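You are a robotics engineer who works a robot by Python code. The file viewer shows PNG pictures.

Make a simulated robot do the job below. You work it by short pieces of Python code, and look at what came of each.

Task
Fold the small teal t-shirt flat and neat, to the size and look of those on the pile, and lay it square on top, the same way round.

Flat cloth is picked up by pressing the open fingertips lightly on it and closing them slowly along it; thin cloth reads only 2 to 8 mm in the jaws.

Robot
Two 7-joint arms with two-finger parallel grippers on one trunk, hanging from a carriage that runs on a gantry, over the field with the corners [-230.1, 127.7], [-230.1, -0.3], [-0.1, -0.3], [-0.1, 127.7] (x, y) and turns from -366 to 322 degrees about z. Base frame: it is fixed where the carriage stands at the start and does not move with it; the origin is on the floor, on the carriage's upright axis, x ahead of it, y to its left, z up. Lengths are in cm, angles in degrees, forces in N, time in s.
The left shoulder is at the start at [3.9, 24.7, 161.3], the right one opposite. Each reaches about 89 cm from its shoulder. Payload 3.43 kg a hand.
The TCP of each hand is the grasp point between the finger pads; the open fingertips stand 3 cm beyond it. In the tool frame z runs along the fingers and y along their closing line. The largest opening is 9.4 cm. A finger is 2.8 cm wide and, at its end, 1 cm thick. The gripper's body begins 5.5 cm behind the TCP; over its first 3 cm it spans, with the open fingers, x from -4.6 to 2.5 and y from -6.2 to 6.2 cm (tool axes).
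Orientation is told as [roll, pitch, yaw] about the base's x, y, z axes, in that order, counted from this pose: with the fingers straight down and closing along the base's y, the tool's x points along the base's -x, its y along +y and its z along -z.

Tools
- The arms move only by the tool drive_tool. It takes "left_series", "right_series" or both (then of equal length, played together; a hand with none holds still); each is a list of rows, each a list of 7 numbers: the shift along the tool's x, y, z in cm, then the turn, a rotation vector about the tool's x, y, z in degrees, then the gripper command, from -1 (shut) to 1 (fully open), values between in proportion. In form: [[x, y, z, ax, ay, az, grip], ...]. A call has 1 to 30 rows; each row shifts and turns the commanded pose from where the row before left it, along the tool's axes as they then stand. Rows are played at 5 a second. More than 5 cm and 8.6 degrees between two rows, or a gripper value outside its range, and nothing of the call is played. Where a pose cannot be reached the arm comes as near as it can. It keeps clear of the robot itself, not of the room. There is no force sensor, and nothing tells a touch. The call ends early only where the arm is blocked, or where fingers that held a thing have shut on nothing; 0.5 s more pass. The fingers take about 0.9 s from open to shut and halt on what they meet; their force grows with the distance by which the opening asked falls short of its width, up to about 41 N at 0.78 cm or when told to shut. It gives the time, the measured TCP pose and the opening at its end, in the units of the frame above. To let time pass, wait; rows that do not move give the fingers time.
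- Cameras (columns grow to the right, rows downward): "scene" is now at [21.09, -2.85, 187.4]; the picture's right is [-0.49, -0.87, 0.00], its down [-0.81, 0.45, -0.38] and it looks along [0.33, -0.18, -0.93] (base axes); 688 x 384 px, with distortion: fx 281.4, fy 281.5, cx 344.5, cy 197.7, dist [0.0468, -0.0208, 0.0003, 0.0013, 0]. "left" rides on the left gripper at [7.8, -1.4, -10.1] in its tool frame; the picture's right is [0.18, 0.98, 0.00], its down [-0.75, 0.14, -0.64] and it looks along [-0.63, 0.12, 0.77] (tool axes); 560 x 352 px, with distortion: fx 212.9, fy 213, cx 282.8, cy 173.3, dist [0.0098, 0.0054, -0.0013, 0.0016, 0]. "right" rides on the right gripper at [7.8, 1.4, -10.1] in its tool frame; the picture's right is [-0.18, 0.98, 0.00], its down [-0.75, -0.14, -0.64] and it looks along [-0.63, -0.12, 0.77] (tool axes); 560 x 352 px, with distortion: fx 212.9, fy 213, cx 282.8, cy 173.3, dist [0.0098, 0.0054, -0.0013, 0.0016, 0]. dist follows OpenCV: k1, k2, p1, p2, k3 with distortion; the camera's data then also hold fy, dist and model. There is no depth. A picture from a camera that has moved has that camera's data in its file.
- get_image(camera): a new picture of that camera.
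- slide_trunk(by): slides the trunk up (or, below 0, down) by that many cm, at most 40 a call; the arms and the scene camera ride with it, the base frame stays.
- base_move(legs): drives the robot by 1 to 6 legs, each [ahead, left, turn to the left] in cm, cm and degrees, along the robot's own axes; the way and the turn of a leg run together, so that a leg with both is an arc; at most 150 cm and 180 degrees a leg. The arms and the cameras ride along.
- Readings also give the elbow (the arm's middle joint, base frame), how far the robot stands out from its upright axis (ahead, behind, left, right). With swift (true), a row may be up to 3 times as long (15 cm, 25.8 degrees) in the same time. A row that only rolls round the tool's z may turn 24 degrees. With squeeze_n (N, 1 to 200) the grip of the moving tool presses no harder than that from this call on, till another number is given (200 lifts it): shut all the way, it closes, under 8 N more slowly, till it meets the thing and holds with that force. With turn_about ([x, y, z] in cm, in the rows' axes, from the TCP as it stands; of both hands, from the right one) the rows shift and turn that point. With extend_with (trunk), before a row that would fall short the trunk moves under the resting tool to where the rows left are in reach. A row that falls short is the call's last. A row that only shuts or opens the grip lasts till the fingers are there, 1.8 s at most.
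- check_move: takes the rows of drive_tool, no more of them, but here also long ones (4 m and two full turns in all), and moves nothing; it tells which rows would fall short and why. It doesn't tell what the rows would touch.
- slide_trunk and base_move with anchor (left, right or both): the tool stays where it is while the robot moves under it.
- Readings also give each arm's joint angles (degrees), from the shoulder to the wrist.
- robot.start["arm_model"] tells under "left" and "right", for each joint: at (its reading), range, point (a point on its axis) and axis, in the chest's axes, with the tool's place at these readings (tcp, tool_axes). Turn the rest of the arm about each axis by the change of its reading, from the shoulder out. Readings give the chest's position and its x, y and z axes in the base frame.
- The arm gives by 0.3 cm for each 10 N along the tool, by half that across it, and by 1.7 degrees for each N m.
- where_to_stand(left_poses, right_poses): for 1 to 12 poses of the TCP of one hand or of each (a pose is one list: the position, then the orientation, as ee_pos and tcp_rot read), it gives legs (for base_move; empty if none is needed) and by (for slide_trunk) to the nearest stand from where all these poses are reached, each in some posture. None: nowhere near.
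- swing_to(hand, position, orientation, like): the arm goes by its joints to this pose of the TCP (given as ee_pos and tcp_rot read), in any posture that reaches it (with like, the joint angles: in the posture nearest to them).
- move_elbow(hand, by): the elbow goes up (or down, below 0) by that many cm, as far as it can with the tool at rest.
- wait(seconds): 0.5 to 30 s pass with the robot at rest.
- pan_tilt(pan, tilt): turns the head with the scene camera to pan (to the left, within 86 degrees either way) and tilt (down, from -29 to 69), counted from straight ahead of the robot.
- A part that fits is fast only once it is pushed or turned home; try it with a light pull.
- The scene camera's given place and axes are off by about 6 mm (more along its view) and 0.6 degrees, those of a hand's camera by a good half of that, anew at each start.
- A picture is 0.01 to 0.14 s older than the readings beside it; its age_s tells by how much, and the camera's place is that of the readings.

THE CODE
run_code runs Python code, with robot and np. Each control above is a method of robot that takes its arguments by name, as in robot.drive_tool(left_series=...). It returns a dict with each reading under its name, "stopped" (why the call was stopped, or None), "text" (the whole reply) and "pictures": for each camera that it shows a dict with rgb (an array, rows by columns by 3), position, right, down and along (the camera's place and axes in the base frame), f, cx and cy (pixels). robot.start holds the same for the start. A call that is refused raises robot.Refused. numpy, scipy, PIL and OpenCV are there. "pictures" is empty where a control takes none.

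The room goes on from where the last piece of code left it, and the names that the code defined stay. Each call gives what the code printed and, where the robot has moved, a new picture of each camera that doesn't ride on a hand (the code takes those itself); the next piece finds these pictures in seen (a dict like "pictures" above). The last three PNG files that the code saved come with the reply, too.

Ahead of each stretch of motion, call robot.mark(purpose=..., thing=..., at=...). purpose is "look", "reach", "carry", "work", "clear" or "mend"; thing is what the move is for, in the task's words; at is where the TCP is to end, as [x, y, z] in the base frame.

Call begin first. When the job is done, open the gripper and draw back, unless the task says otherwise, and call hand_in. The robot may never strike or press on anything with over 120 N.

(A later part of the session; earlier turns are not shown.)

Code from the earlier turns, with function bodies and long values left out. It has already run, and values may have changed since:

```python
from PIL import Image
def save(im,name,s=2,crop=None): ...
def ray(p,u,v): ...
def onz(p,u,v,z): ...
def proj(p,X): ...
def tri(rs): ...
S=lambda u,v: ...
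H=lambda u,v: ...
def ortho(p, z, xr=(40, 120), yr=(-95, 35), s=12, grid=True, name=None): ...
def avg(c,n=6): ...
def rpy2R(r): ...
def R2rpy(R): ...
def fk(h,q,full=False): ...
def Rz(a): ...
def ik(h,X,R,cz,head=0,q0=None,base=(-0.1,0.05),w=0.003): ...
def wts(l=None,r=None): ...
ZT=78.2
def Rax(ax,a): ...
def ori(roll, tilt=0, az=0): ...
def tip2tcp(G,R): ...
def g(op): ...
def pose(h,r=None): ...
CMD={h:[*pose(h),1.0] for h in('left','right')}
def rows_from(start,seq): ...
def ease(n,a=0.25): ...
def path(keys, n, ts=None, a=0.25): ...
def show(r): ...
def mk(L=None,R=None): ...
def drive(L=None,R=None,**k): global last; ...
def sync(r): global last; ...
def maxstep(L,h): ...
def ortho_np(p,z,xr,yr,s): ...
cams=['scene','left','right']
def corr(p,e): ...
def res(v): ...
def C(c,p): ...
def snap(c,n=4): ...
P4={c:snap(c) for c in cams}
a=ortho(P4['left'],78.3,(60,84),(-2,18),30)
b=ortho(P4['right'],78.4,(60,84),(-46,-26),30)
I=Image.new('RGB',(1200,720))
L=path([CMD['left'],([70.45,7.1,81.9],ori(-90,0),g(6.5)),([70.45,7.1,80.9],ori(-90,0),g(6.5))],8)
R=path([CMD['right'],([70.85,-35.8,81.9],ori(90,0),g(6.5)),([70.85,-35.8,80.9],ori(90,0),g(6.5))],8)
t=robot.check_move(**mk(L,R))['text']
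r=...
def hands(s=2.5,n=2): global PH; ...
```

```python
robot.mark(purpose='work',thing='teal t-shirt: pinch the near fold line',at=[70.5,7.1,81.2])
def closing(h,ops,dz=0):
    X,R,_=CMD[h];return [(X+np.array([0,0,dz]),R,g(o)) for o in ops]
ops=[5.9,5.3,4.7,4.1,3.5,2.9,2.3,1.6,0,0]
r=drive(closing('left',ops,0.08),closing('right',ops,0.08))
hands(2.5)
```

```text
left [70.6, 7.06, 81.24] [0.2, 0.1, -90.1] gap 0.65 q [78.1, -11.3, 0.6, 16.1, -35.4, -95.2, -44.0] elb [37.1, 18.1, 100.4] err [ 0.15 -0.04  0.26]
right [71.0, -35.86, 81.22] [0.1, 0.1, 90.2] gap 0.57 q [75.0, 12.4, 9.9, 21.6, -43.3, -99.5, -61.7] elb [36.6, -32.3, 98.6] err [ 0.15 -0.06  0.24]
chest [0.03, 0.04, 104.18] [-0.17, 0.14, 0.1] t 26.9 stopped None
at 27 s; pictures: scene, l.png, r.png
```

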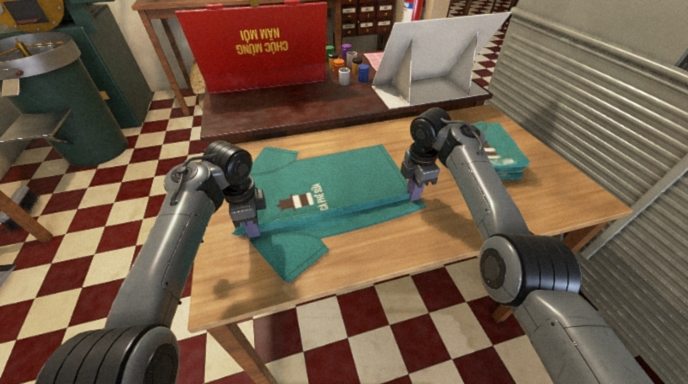

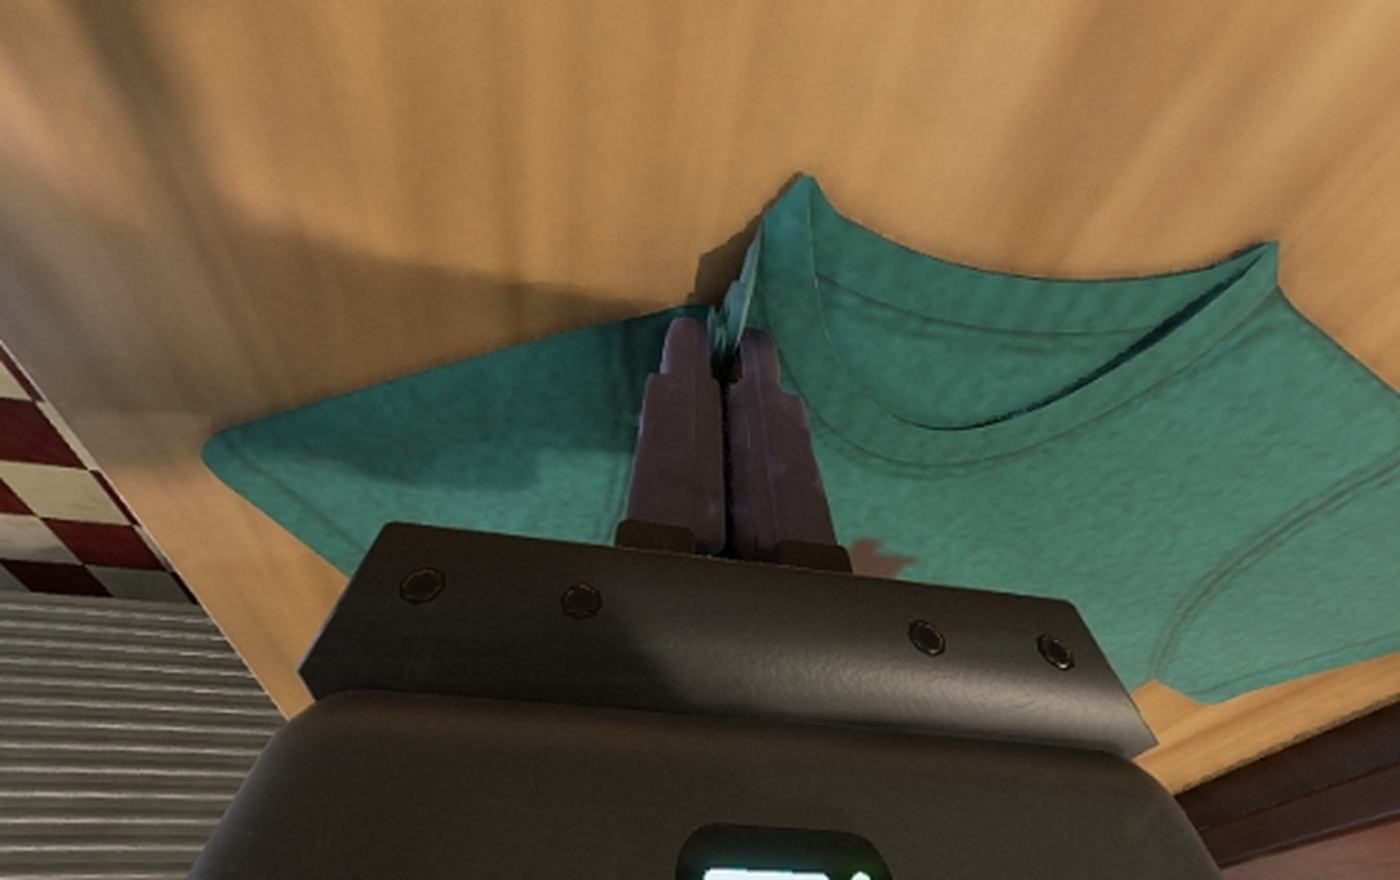

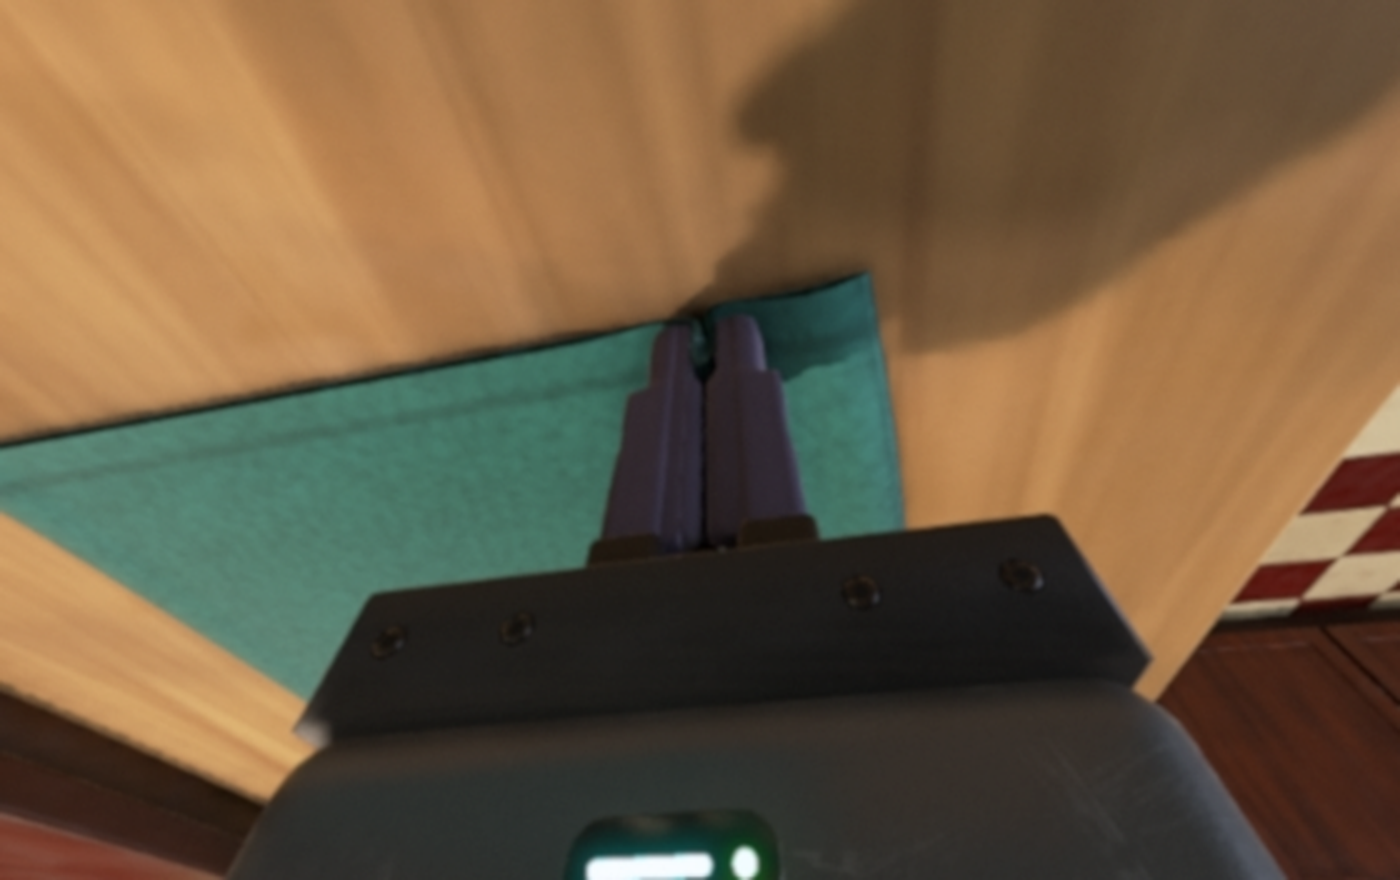

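```python
save(PH['scene']['rgb'],'s.png',6,(215,125,455,300))
save(PH['right']['rgb'],'r.png',10,(230,95,370,175))
ortho(PH['scene'],78.3,(48,112),(-45,22),16,name='o1.png')
def K(x,y,h,roll,tilt,gr=-1,az=0):
    R=ori(roll,tilt,az);return (tip2tcp([x,y,ZT+h],R),R,gr)
L=path([CMD['left'],K(70.6,7.3,6,-90,6),K(72,7.5,13,-90,18),K(74,7.5,19.5,-90,30)],18)
R=path([CMD['right'],K(71,-36,6,90,6),K(72.4,-36.2,13,90,18),K(74.4,-36.2,19.5,90,30)],18)
print(robot.check_move(**mk(L,R))['text'])
```

```text
every row is in reach
at 27 s; pictures: scene, s.png, r.png, o1.png
```

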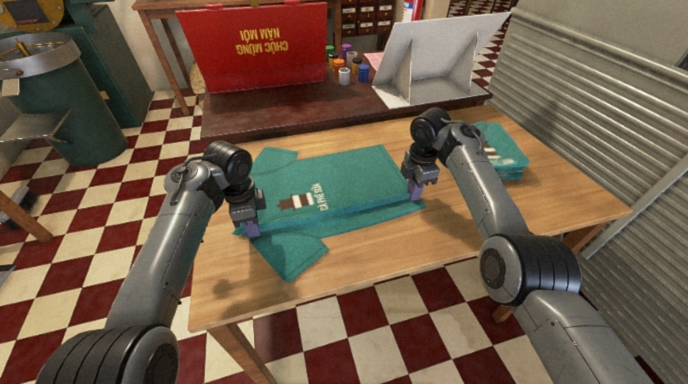

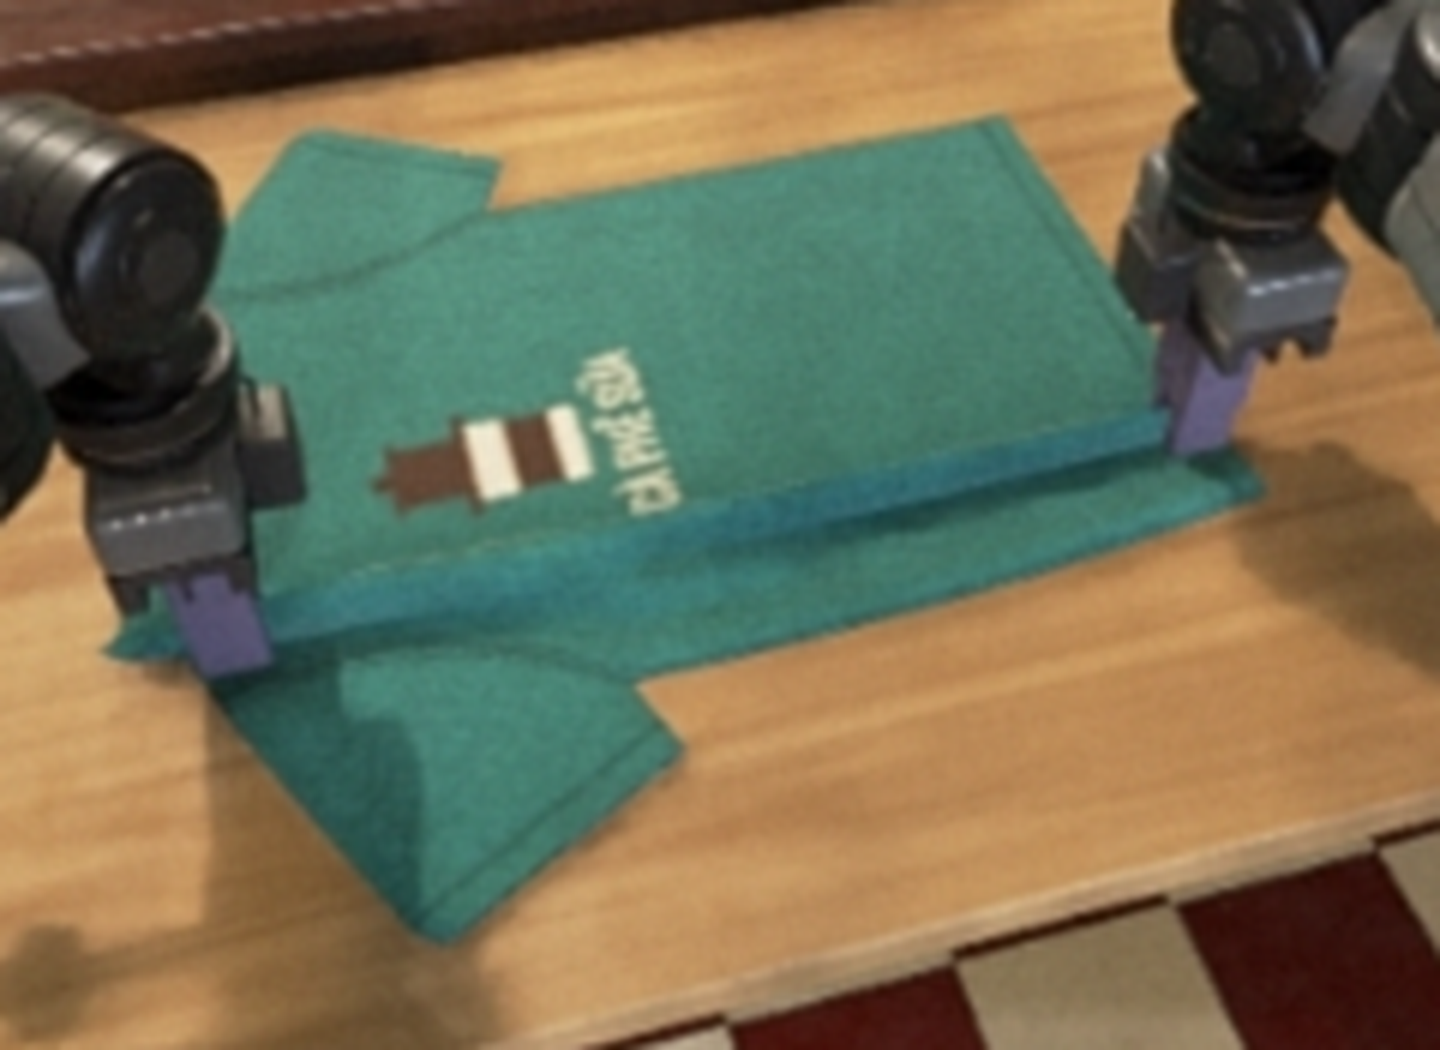

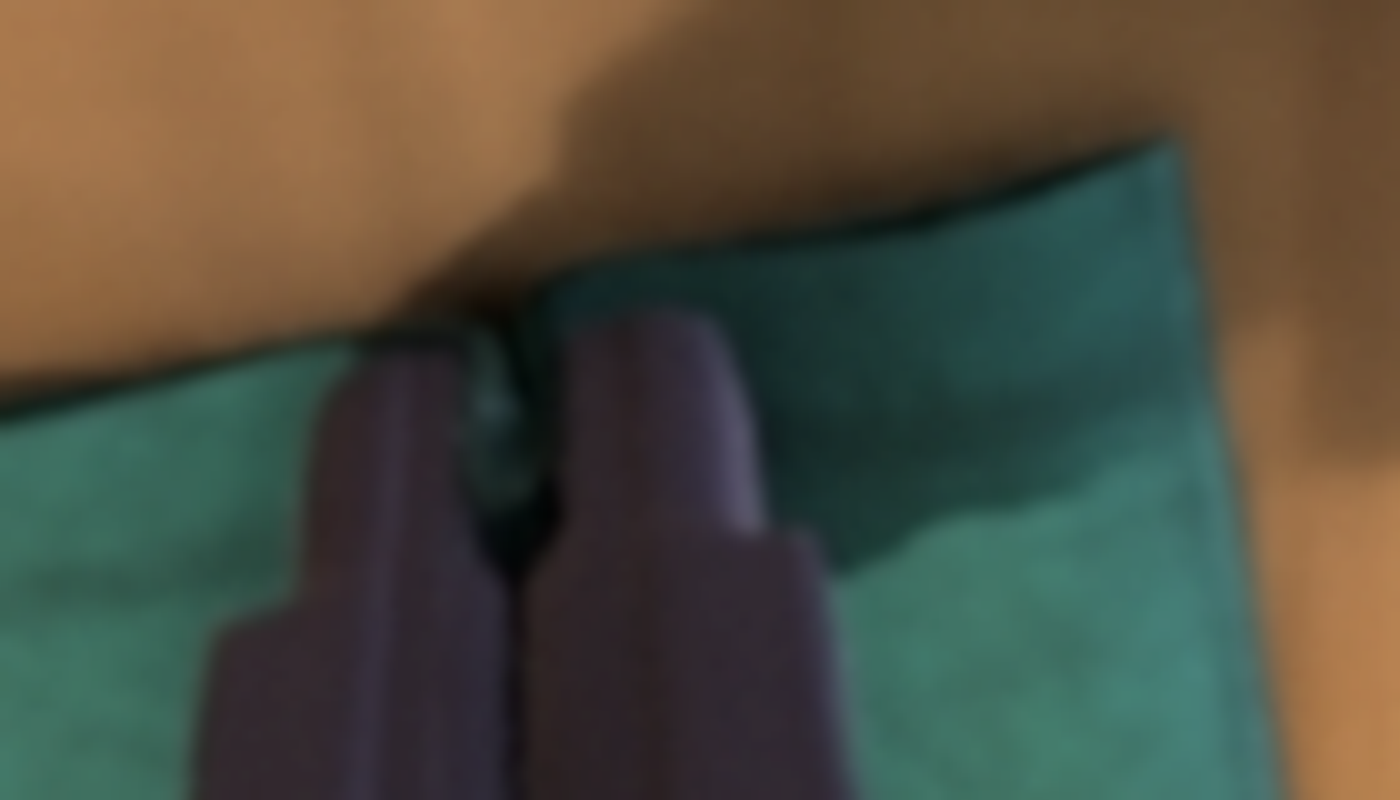

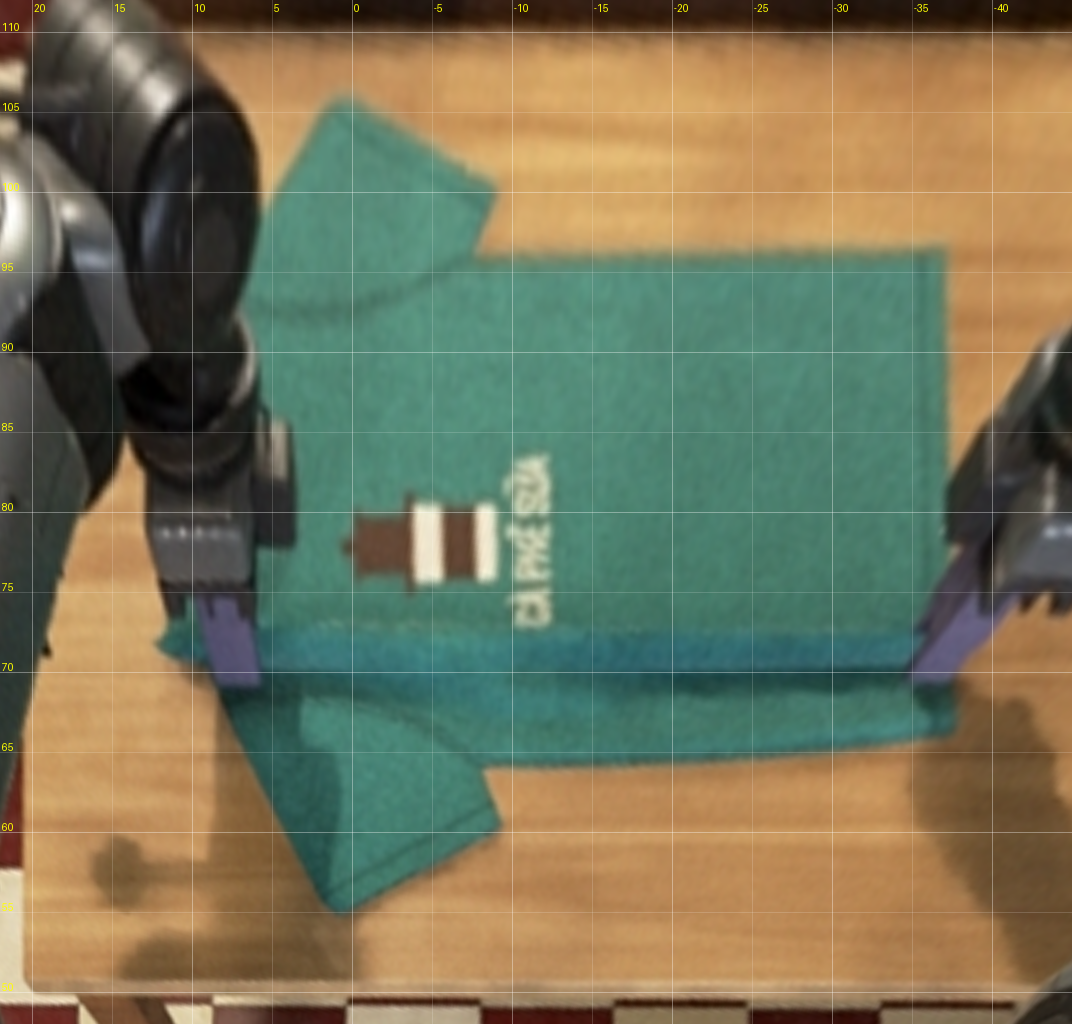

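```python
robot.mark(purpose='work',thing='teal t-shirt: fold the near side under',at=[72.5,7.5,100.3])
r=drive(L,R)
hands(2)
save(PH['scene']['rgb'],'s.png',4,(170,40,520,310))
```

```text
left [72.48, 7.57, 100.15] [29.7, -0.1, -90.3] gap 0.61 q [75.7, -12.7, 4.3, 51.1, -58.7, -103.7, -26.0] elb [36.69, 17.5, 99.0] err [-0.02  0.07 -0.15]
right [72.97, -36.19, 100.21] [-29.7, -0.1, 90.0] gap 0.57 q [76.5, 6.9, 26.5, 51.1, -66.2, -105.8, -47.9] elb [37.1, -30.0, 99.1] err [ 0.07  0.01 -0.09]
chest [-0.09, 0.07, 104.17] [-0.17, 0.14, 0.1] t 30.9 stopped None
at 32 s; pictures: scene, l.png, r.png, s.png
```

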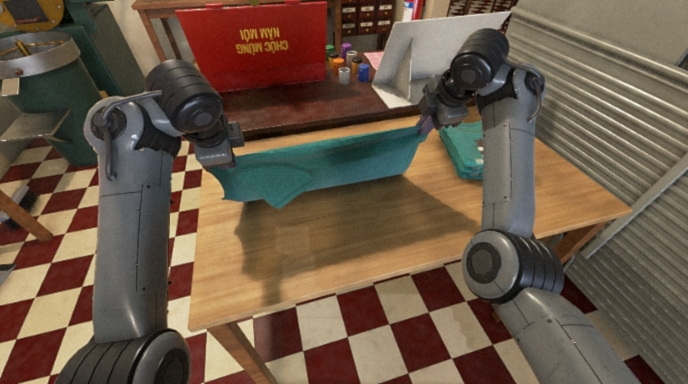

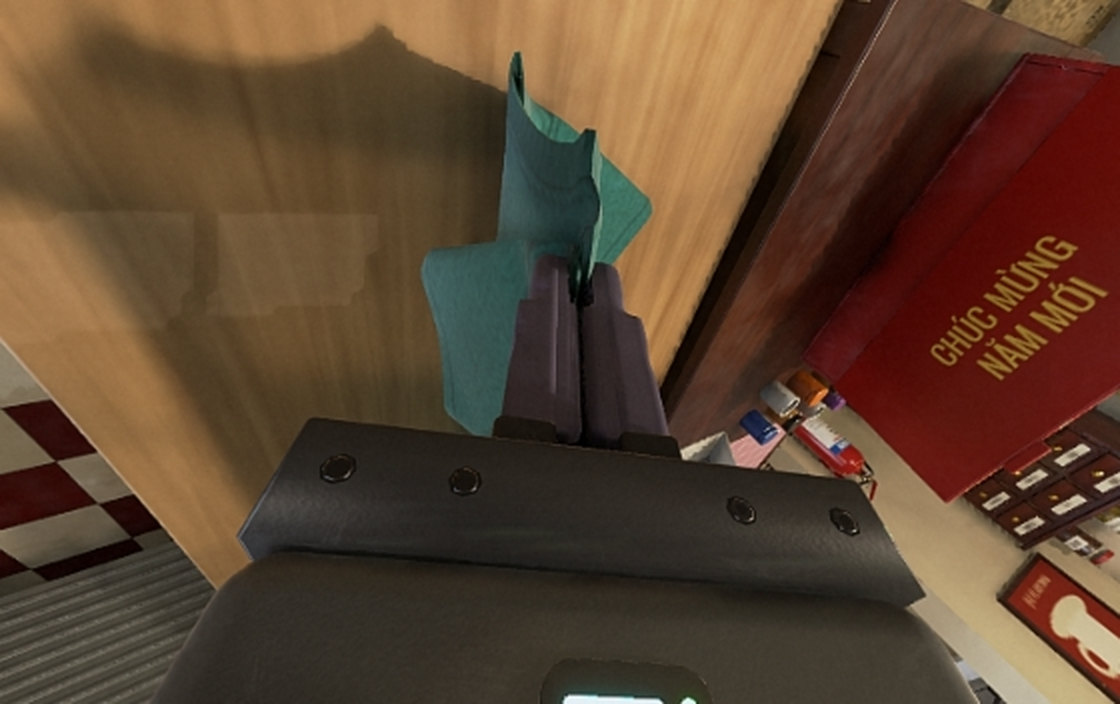

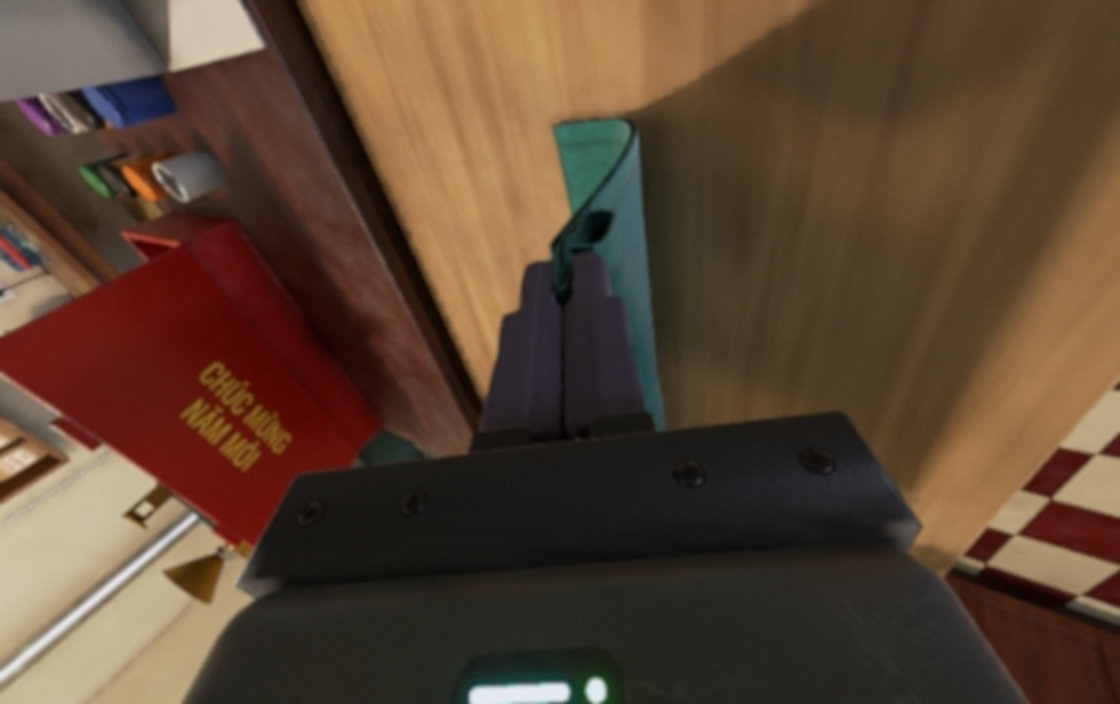

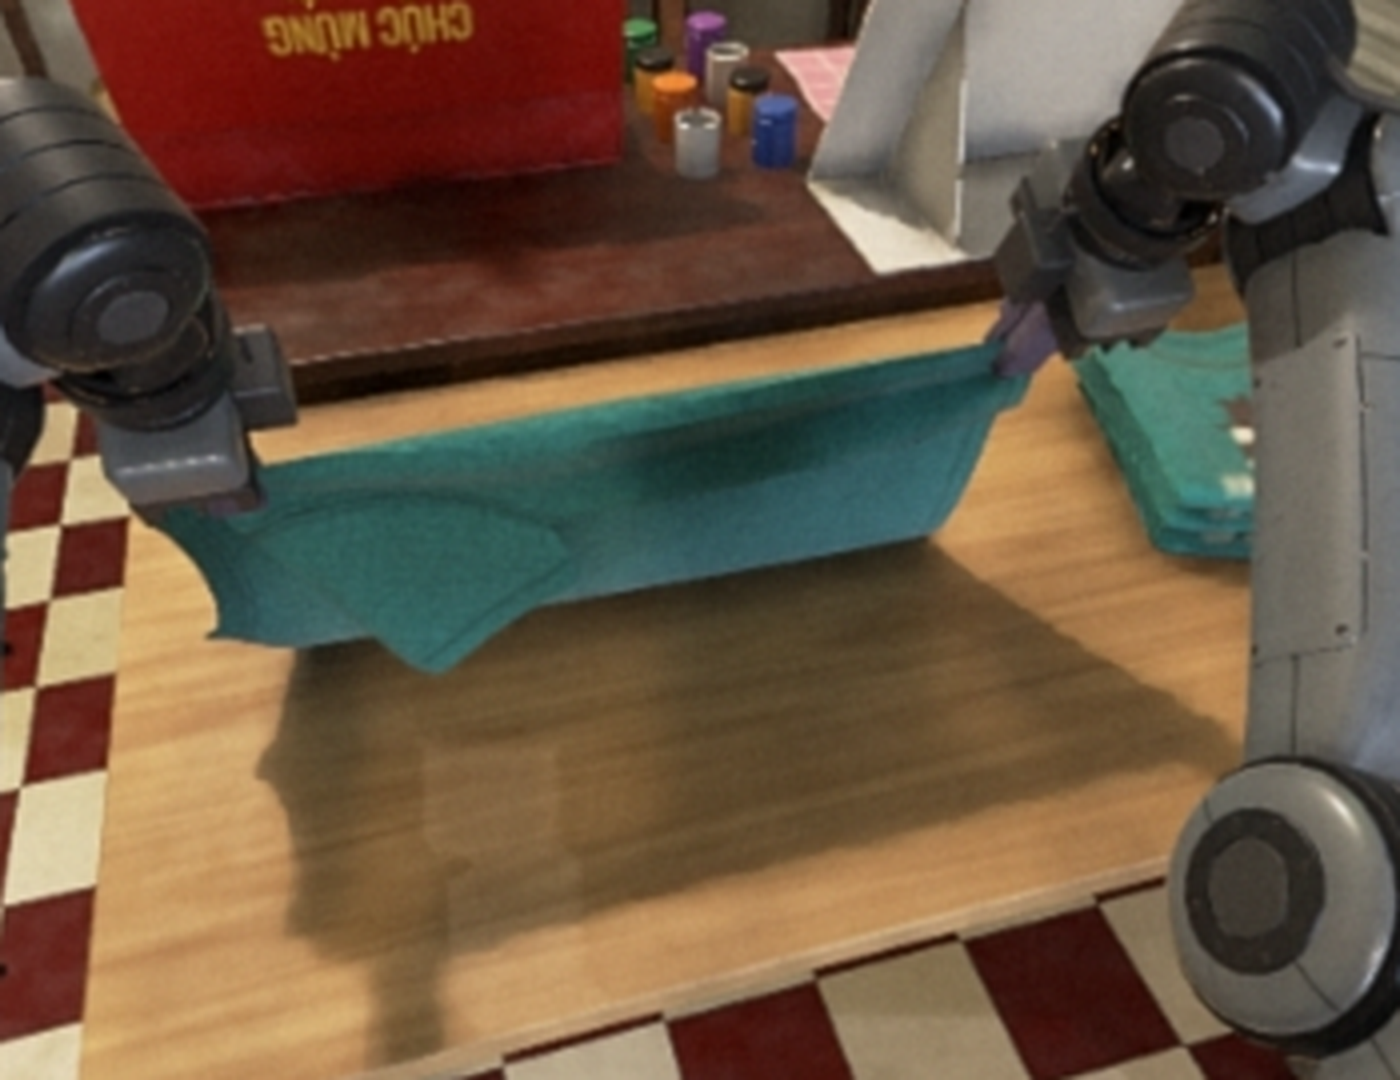

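```python
def px(u,v,s,x0=0,y0=0): return (x0+(u+.5)/s-.5,y0+(v+.5)/s-.5)
print(tri([ray(PH['scene'],*px(438,675,4,170,40)),ray(PH['left'],*px(425,256,2))]))
print(tri([ray(PH['scene'],*px(570,570,4,170,40)),ray(PH['left'],*px(447,408,2))]))
print('neckF',tri([ray(PH['scene'],*px(208,636,4,170,40)),ray(PH['left'],*px(517,52,2))]))
print('far slv',onz(PH['left'],*px(652,208,2),78.3),'far hem',onz(PH['right'],*px(553,124,2),78.3))
L=path([CMD['left'],K(71.5,7.5,14.5,-90,35),K(64,7.5,7.5,-90,42),K(55.0,7.5,1.2,-90,45)],22,ts=[0,5.5,15.5,26.5])
R=path([CMD['right'],K(71.9,-36.2,14.5,90,35),K(64.4,-36.2,7.5,90,42),K(55.0,-36.2,1.2,90,45)],22,ts=[0,5.5,15.5,26.5])
print(robot.check_move(**mk(L,R))['text'])
```

```text
(array([7.31555622e+01, 1.78379469e-02, 8.17499161e+01]), [0.01, 0.01])
(array([72.83409031, -8.76385249, 88.27203008]), [0.31, 0.31])
neckF (array([77.00895197, 12.64147956, 85.13510362]), [0.02, 0.02])
far slv [96.06282947  0.79111794 78.3       ] far hem [ 86.49621566 -36.76575064  78.3       ]
every row is in reach
at 32 s; pictures: scene
```

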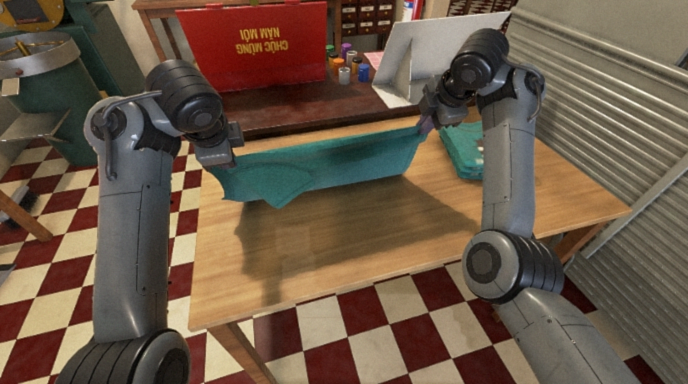

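```python
wp=[(73.3,16.6,33),(68.3,13.6,38),(60.5,7.2,48),(53.9,1.6,55)]
ts=[0,3,8.8,18.9,27.6]
L=path([CMD['left']]+[K(x,7.5,h,-90,t) for x,h,t in wp],24,ts=ts,a=0.15)
R=path([CMD['right']]+[K(x+0.1,-36.2,h,90,t) for x,h,t in wp],24,ts=ts,a=0.15)
t=robot.check_move(**mk(L,R))['text'];print(t)
if 'every row' in t:
    robot.mark(purpose='work',thing='teal t-shirt: fold the near side under',at=list(L[-1][0].round(1)))
    r=drive(L,R)
    hands(2)
    save(PH['scene']['rgb'],'s.png',4,(170,100,520,340))
```

```text
right hand would fall short: row 22, 23, 24 (row 22: the arm would meet the robot's body; short by 1.1 cm and 1.0 degrees; another posture of the arm reaches the last pose; with extend_with the robot looks for a place from which the rows are in reach)
at 32 s; pictures: scene
```

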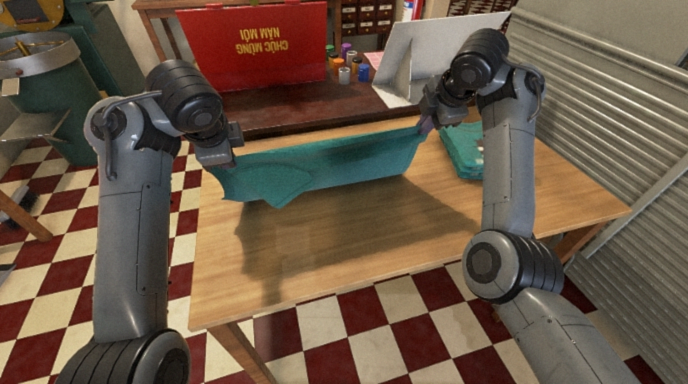

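```python
for T,xf in [(50,53.9),(45,53.9),(40,53.9),(45,54.5)]:
    wp=[(73.3,16.6,32),(68.3,13.6,35),(60.5,7.2,(35+T)/2+2),(xf,1.4,T)]
    L=path([CMD['left']]+[K(x,7.5,h,-90,t) for x,h,t in wp],24,ts=ts,a=0.15)
    R=path([CMD['right']]+[K(x+0.1,-36.2,h,90,t) for x,h,t in wp],24,ts=ts,a=0.15)
    L2=[K(xf-d,7.5,1.4+e,-90,T-f) for d,e,f in[(1.5,1,0),(3,2.5,3),(3.5,5,6)]];R2=[K(xf-d,-36.2,1.4+e,90,T-f) for d,e,f in[(1.5,1,0),(3,2.5,3),(3.5,5,6)]]
    print(T,xf,robot.check_move(**mk(L+L2,R+R2))['text'])
```

```text
50 53.9 every row is in reach
45 53.9 every row is in reach
40 53.9 left hand would fall short: row 27 (row 27: joint 6 at its end (1 is at the shoulder); short by 0.9 cm and 1.0 degrees; another posture of the arm reaches the last pose; with extend_with the robot looks for a place from which the rows are in reach)
right hand would fall short: row 27 (row 27: joint 6 at its end (1 is at the shoulder); short by 0.7 cm and 1.0 degrees; another posture of the arm reaches the last pose; with extend_with the robot looks for a place from which the rows are in reach)
45 54.5 every row is in reach
at 32 s; pictures: scene
```

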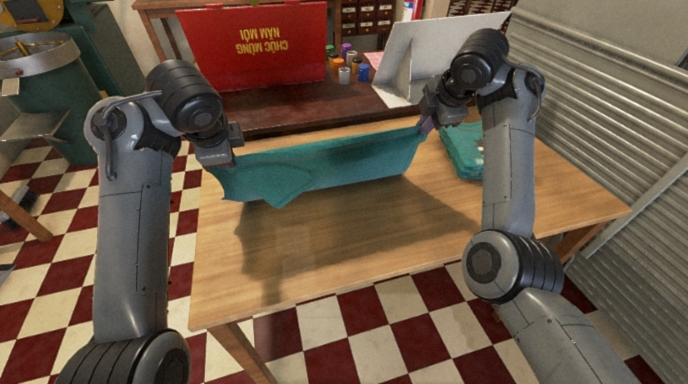

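```python
T,xf=50,53.9
wp=[(73.3,16.6,32),(68.3,13.6,35),(60.5,7.2,(35+T)/2+2),(xf,1.5,T)]
L=path([CMD['left']]+[K(x,7.5,h,-90,t) for x,h,t in wp],24,ts=ts,a=0.15)
R=path([CMD['right']]+[K(x+0.1,-36.2,h,90,t) for x,h,t in wp],24,ts=ts,a=0.15)
robot.mark(purpose='work',thing='teal t-shirt: fold the near side under',at=[float(v) for v in L[-1][0].round(1)])
r=drive(L,R)
hands(2)
save(PH['scene']['rgb'],'s.png',4,(170,100,520,340))
```

```text
left [51.47, 7.5, 81.58] [49.7, -0.1, -90.2] gap 0.61 q [23.1, 11.3, -29.1, 122.0, -46.6, -94.9, -12.7] elb [19.6, 29.8, 74.4] err [-0.13  0.   -0.05]
right [51.66, -36.15, 81.61] [-49.4, 0.1, 89.9] gap 0.57 q [15.8, -11.7, 18.5, 126.2, 40.6, -91.1, -152.3] elb [15.8, -18.6, 72.9] err [-0.04  0.05 -0.02]
chest [-0.1, 0.05, 104.21] [-0.17, 0.14, 0.1] t 38.9 stopped None
at 39 s; pictures: scene, l.png, r.png, s.png
```

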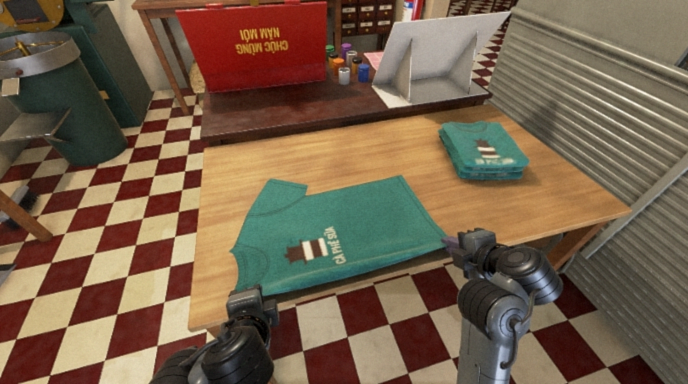

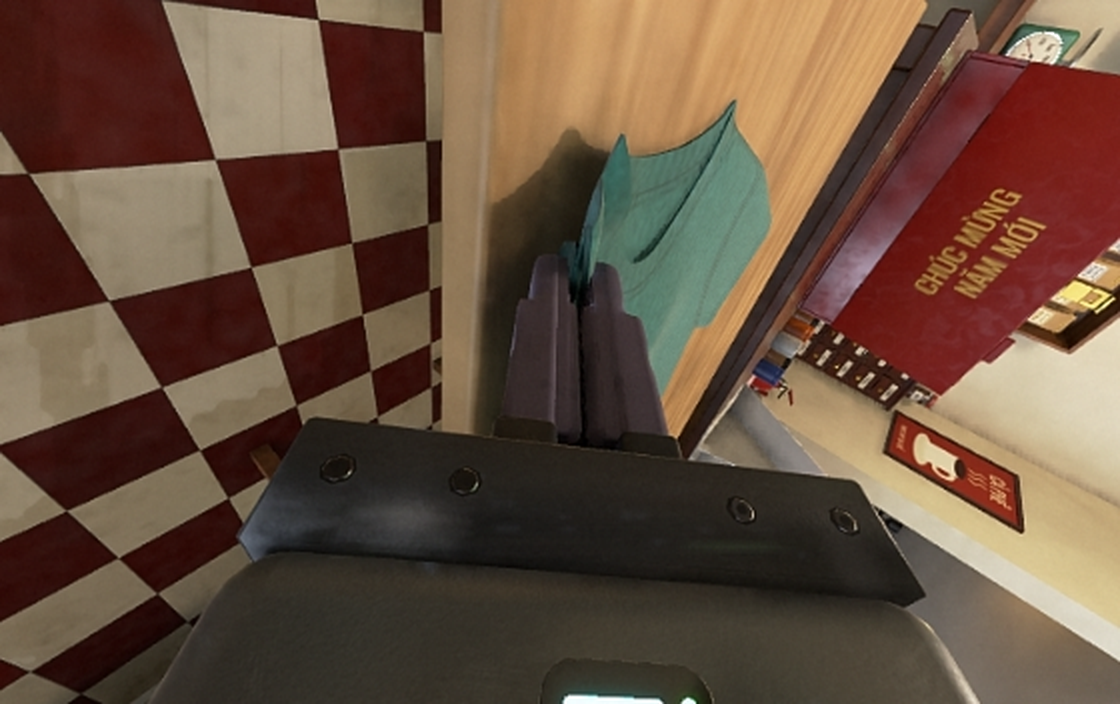

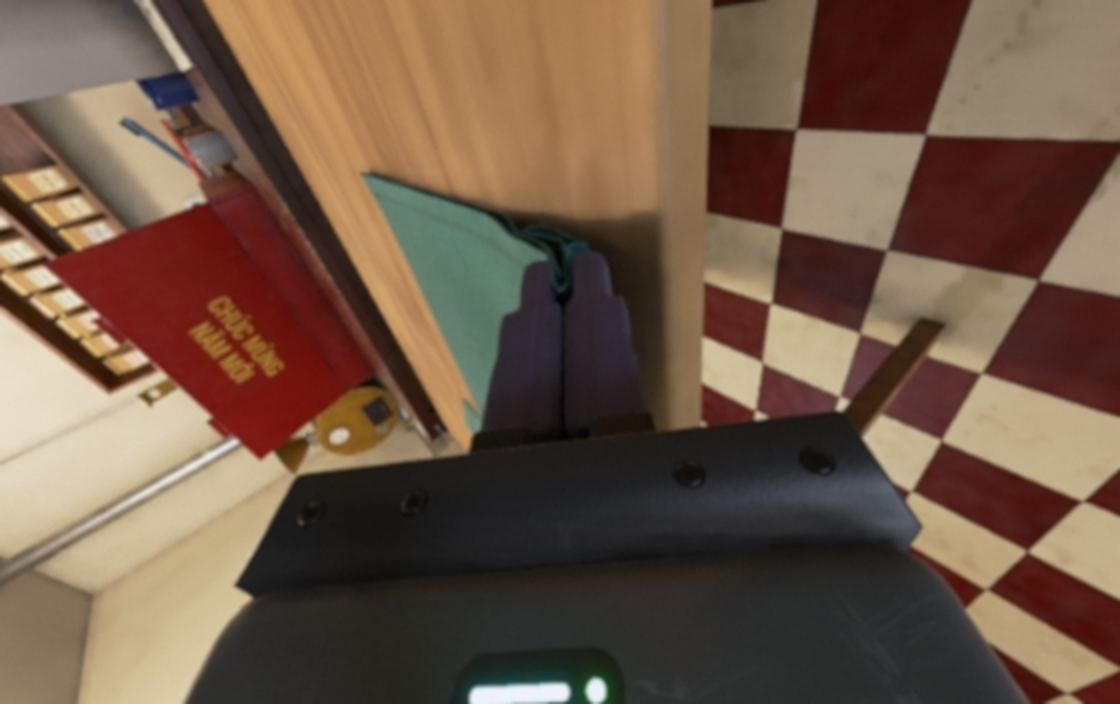

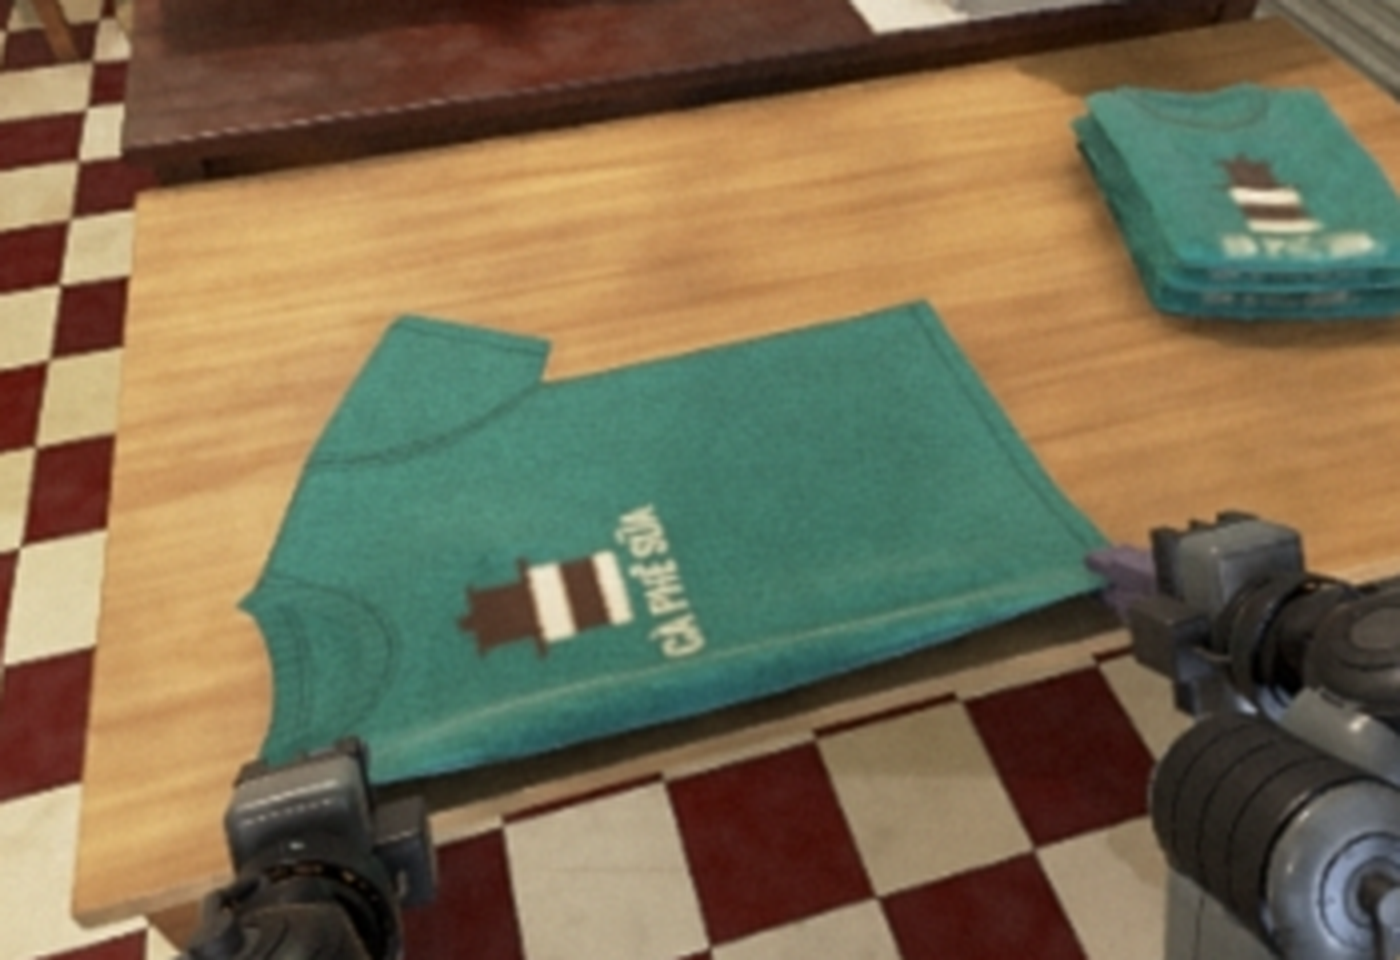

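```python
PH={c:snap(c,6) for c in cams};P5=dict(PH)
save(PH['right']['rgb'],'r.png',10,(170,75,310,165))
save(PH['left']['rgb'],'l.png',8,(240,40,400,180))
ortho(PH['scene'],78.4,(45,100),(-80,22),15,name='o1.png')
```

```text
at 39 s; pictures: r.png, l.png, o1.png
```

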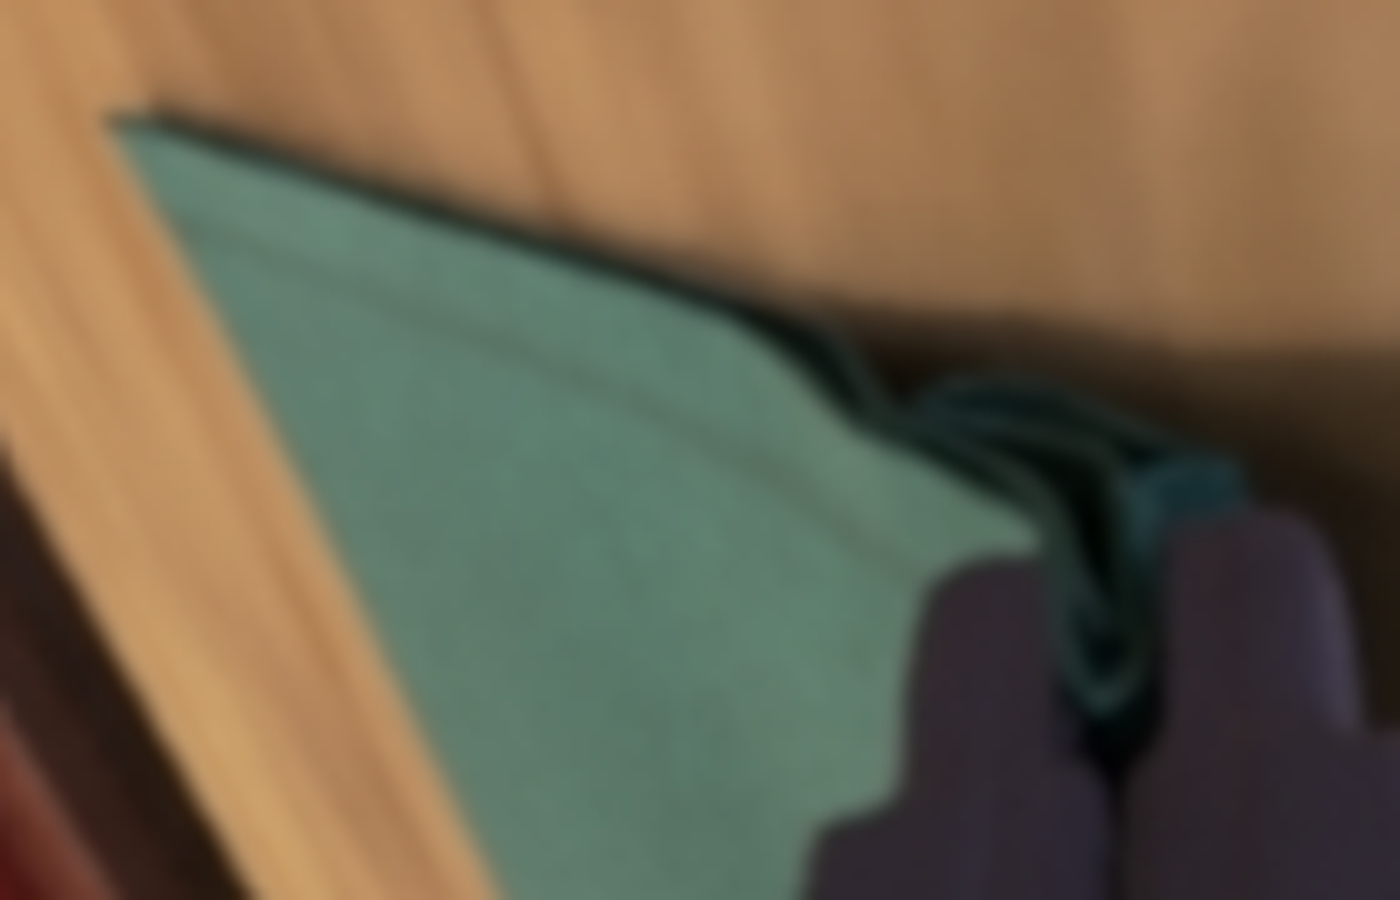

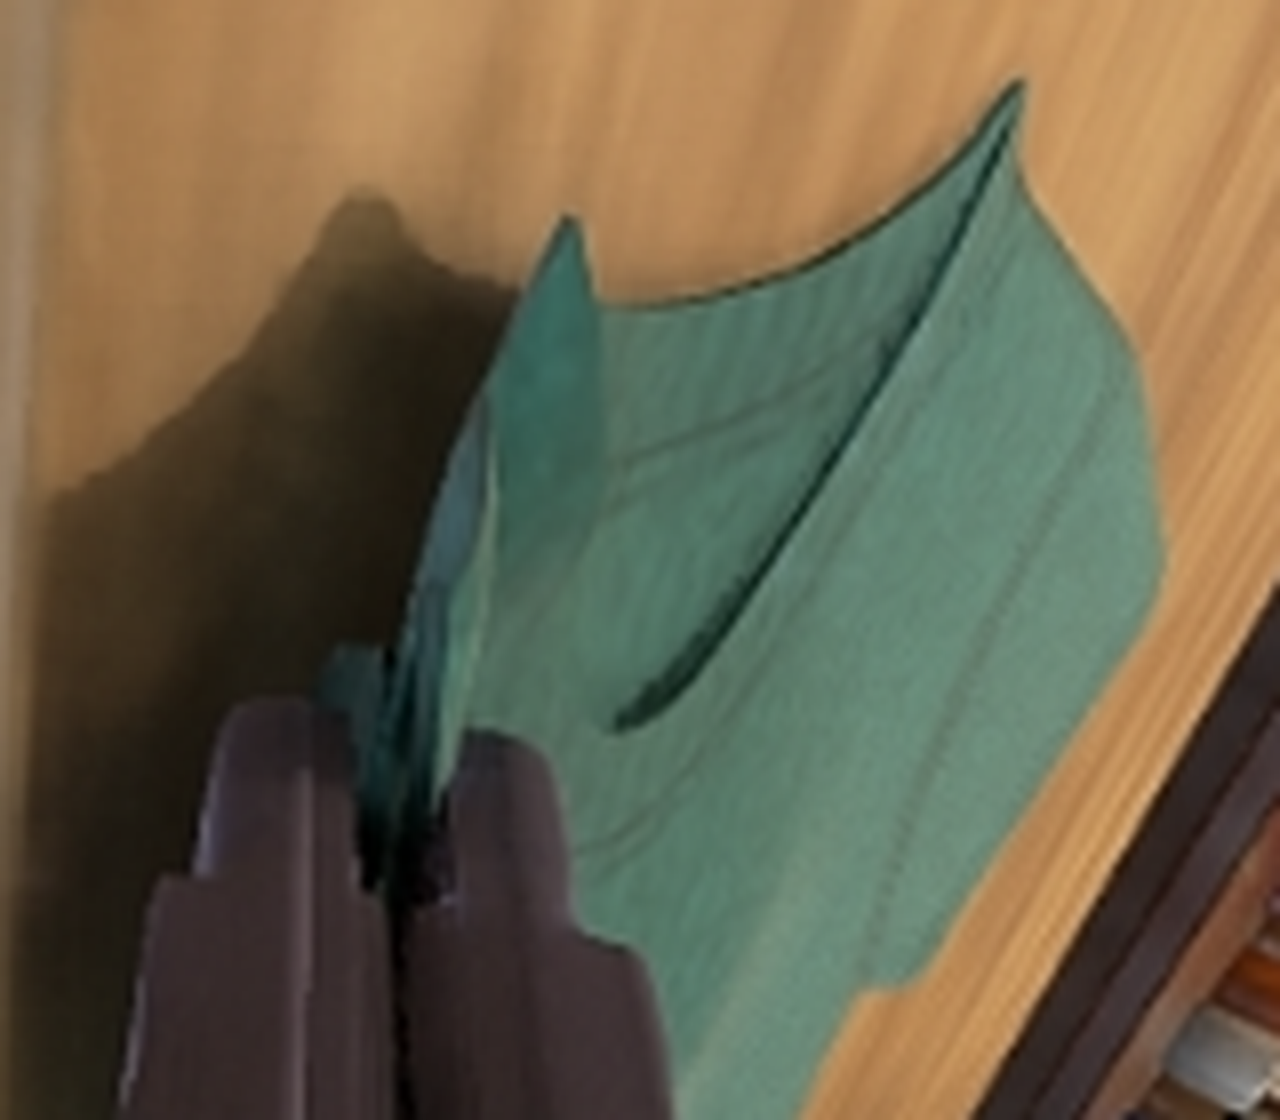

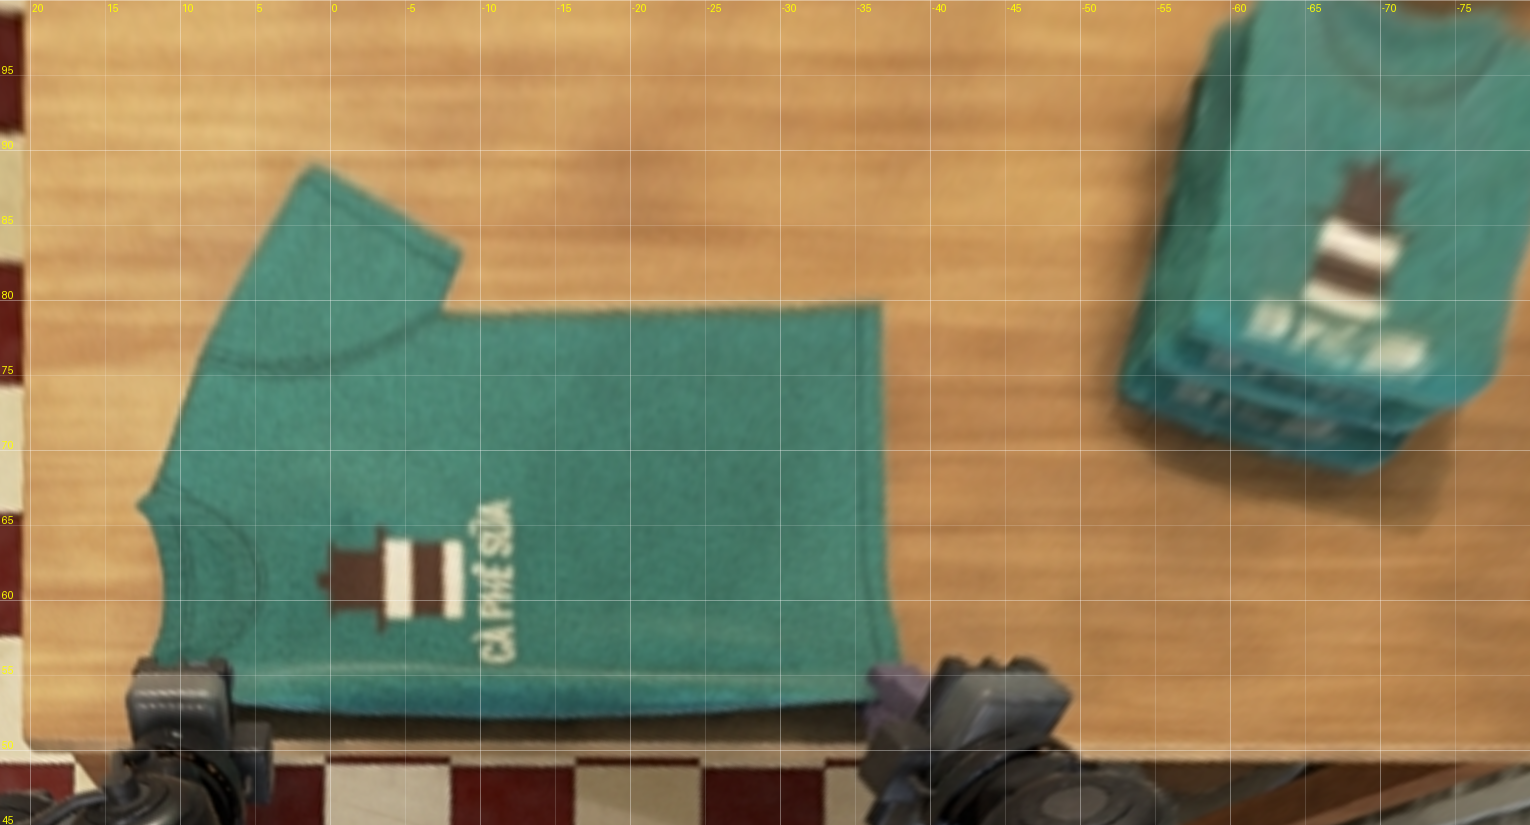

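```python
def rel(y,ro,x0):
    return [K(x0,y,1.7,ro,50,g(2.2)),K(x0-0.1,y,1.9,ro,50,g(2.2)),K(x0-0.2,y,2.0,ro,50,g(2.2)),K(x0-0.4,y,2.15,ro,50,g(2.2)),K(x0-1.2,y,2.7,ro,50,g(2.3)),K(x0-2.3,y,3.5,ro,50,g(3)),K(x0-3.4,y,4.7,ro,50,g(3.6)),K(x0-3.7,y,6.3,ro,50,g(4.4)),K(x0-2.7,y,8,ro,50,g(5.4)),K(x0-1.0,y,9,ro,49,g(6.5))]
L=rel(7.5,-90,53.9);R=rel(-36.2,90,54.0)
t=robot.check_move(**mk(L,R))['text'];print(t)
if 'every row' in t:
    robot.mark(purpose='clear',thing='teal t-shirt',at=[float(v) for v in L[-1][0].round(1)])
    r=drive(L,R)
    hands(2,4)
    ortho(PH['scene'],78.4,(45,95),(-45,22),20,name='o1.png')
```

```text
every row is in reach
left [50.6, 7.55, 89.18] [48.5, 0.1, -90.0] gap 6.5 q [23.3, -3.9, -20.0, 126.1, -41.9, -107.8, -32.8] elb [20.0, 21.3, 74.5] err [-0.04  0.05  0.01]
right [50.72, -36.23, 89.17] [-48.6, 0.1, 90.2] gap 6.5 q [19.1, 4.1, 11.1, 130.5, 37.6, -105.0, -134.6] elb [17.9, -27.6, 73.4] err [-0.02 -0.03  0.  ]
chest [-0.05, 0.05, 104.27] [-0.17, 0.14, 0.1] t 41.4 stopped None
at 41 s; pictures: scene, l.png, r.png, o1.png
```

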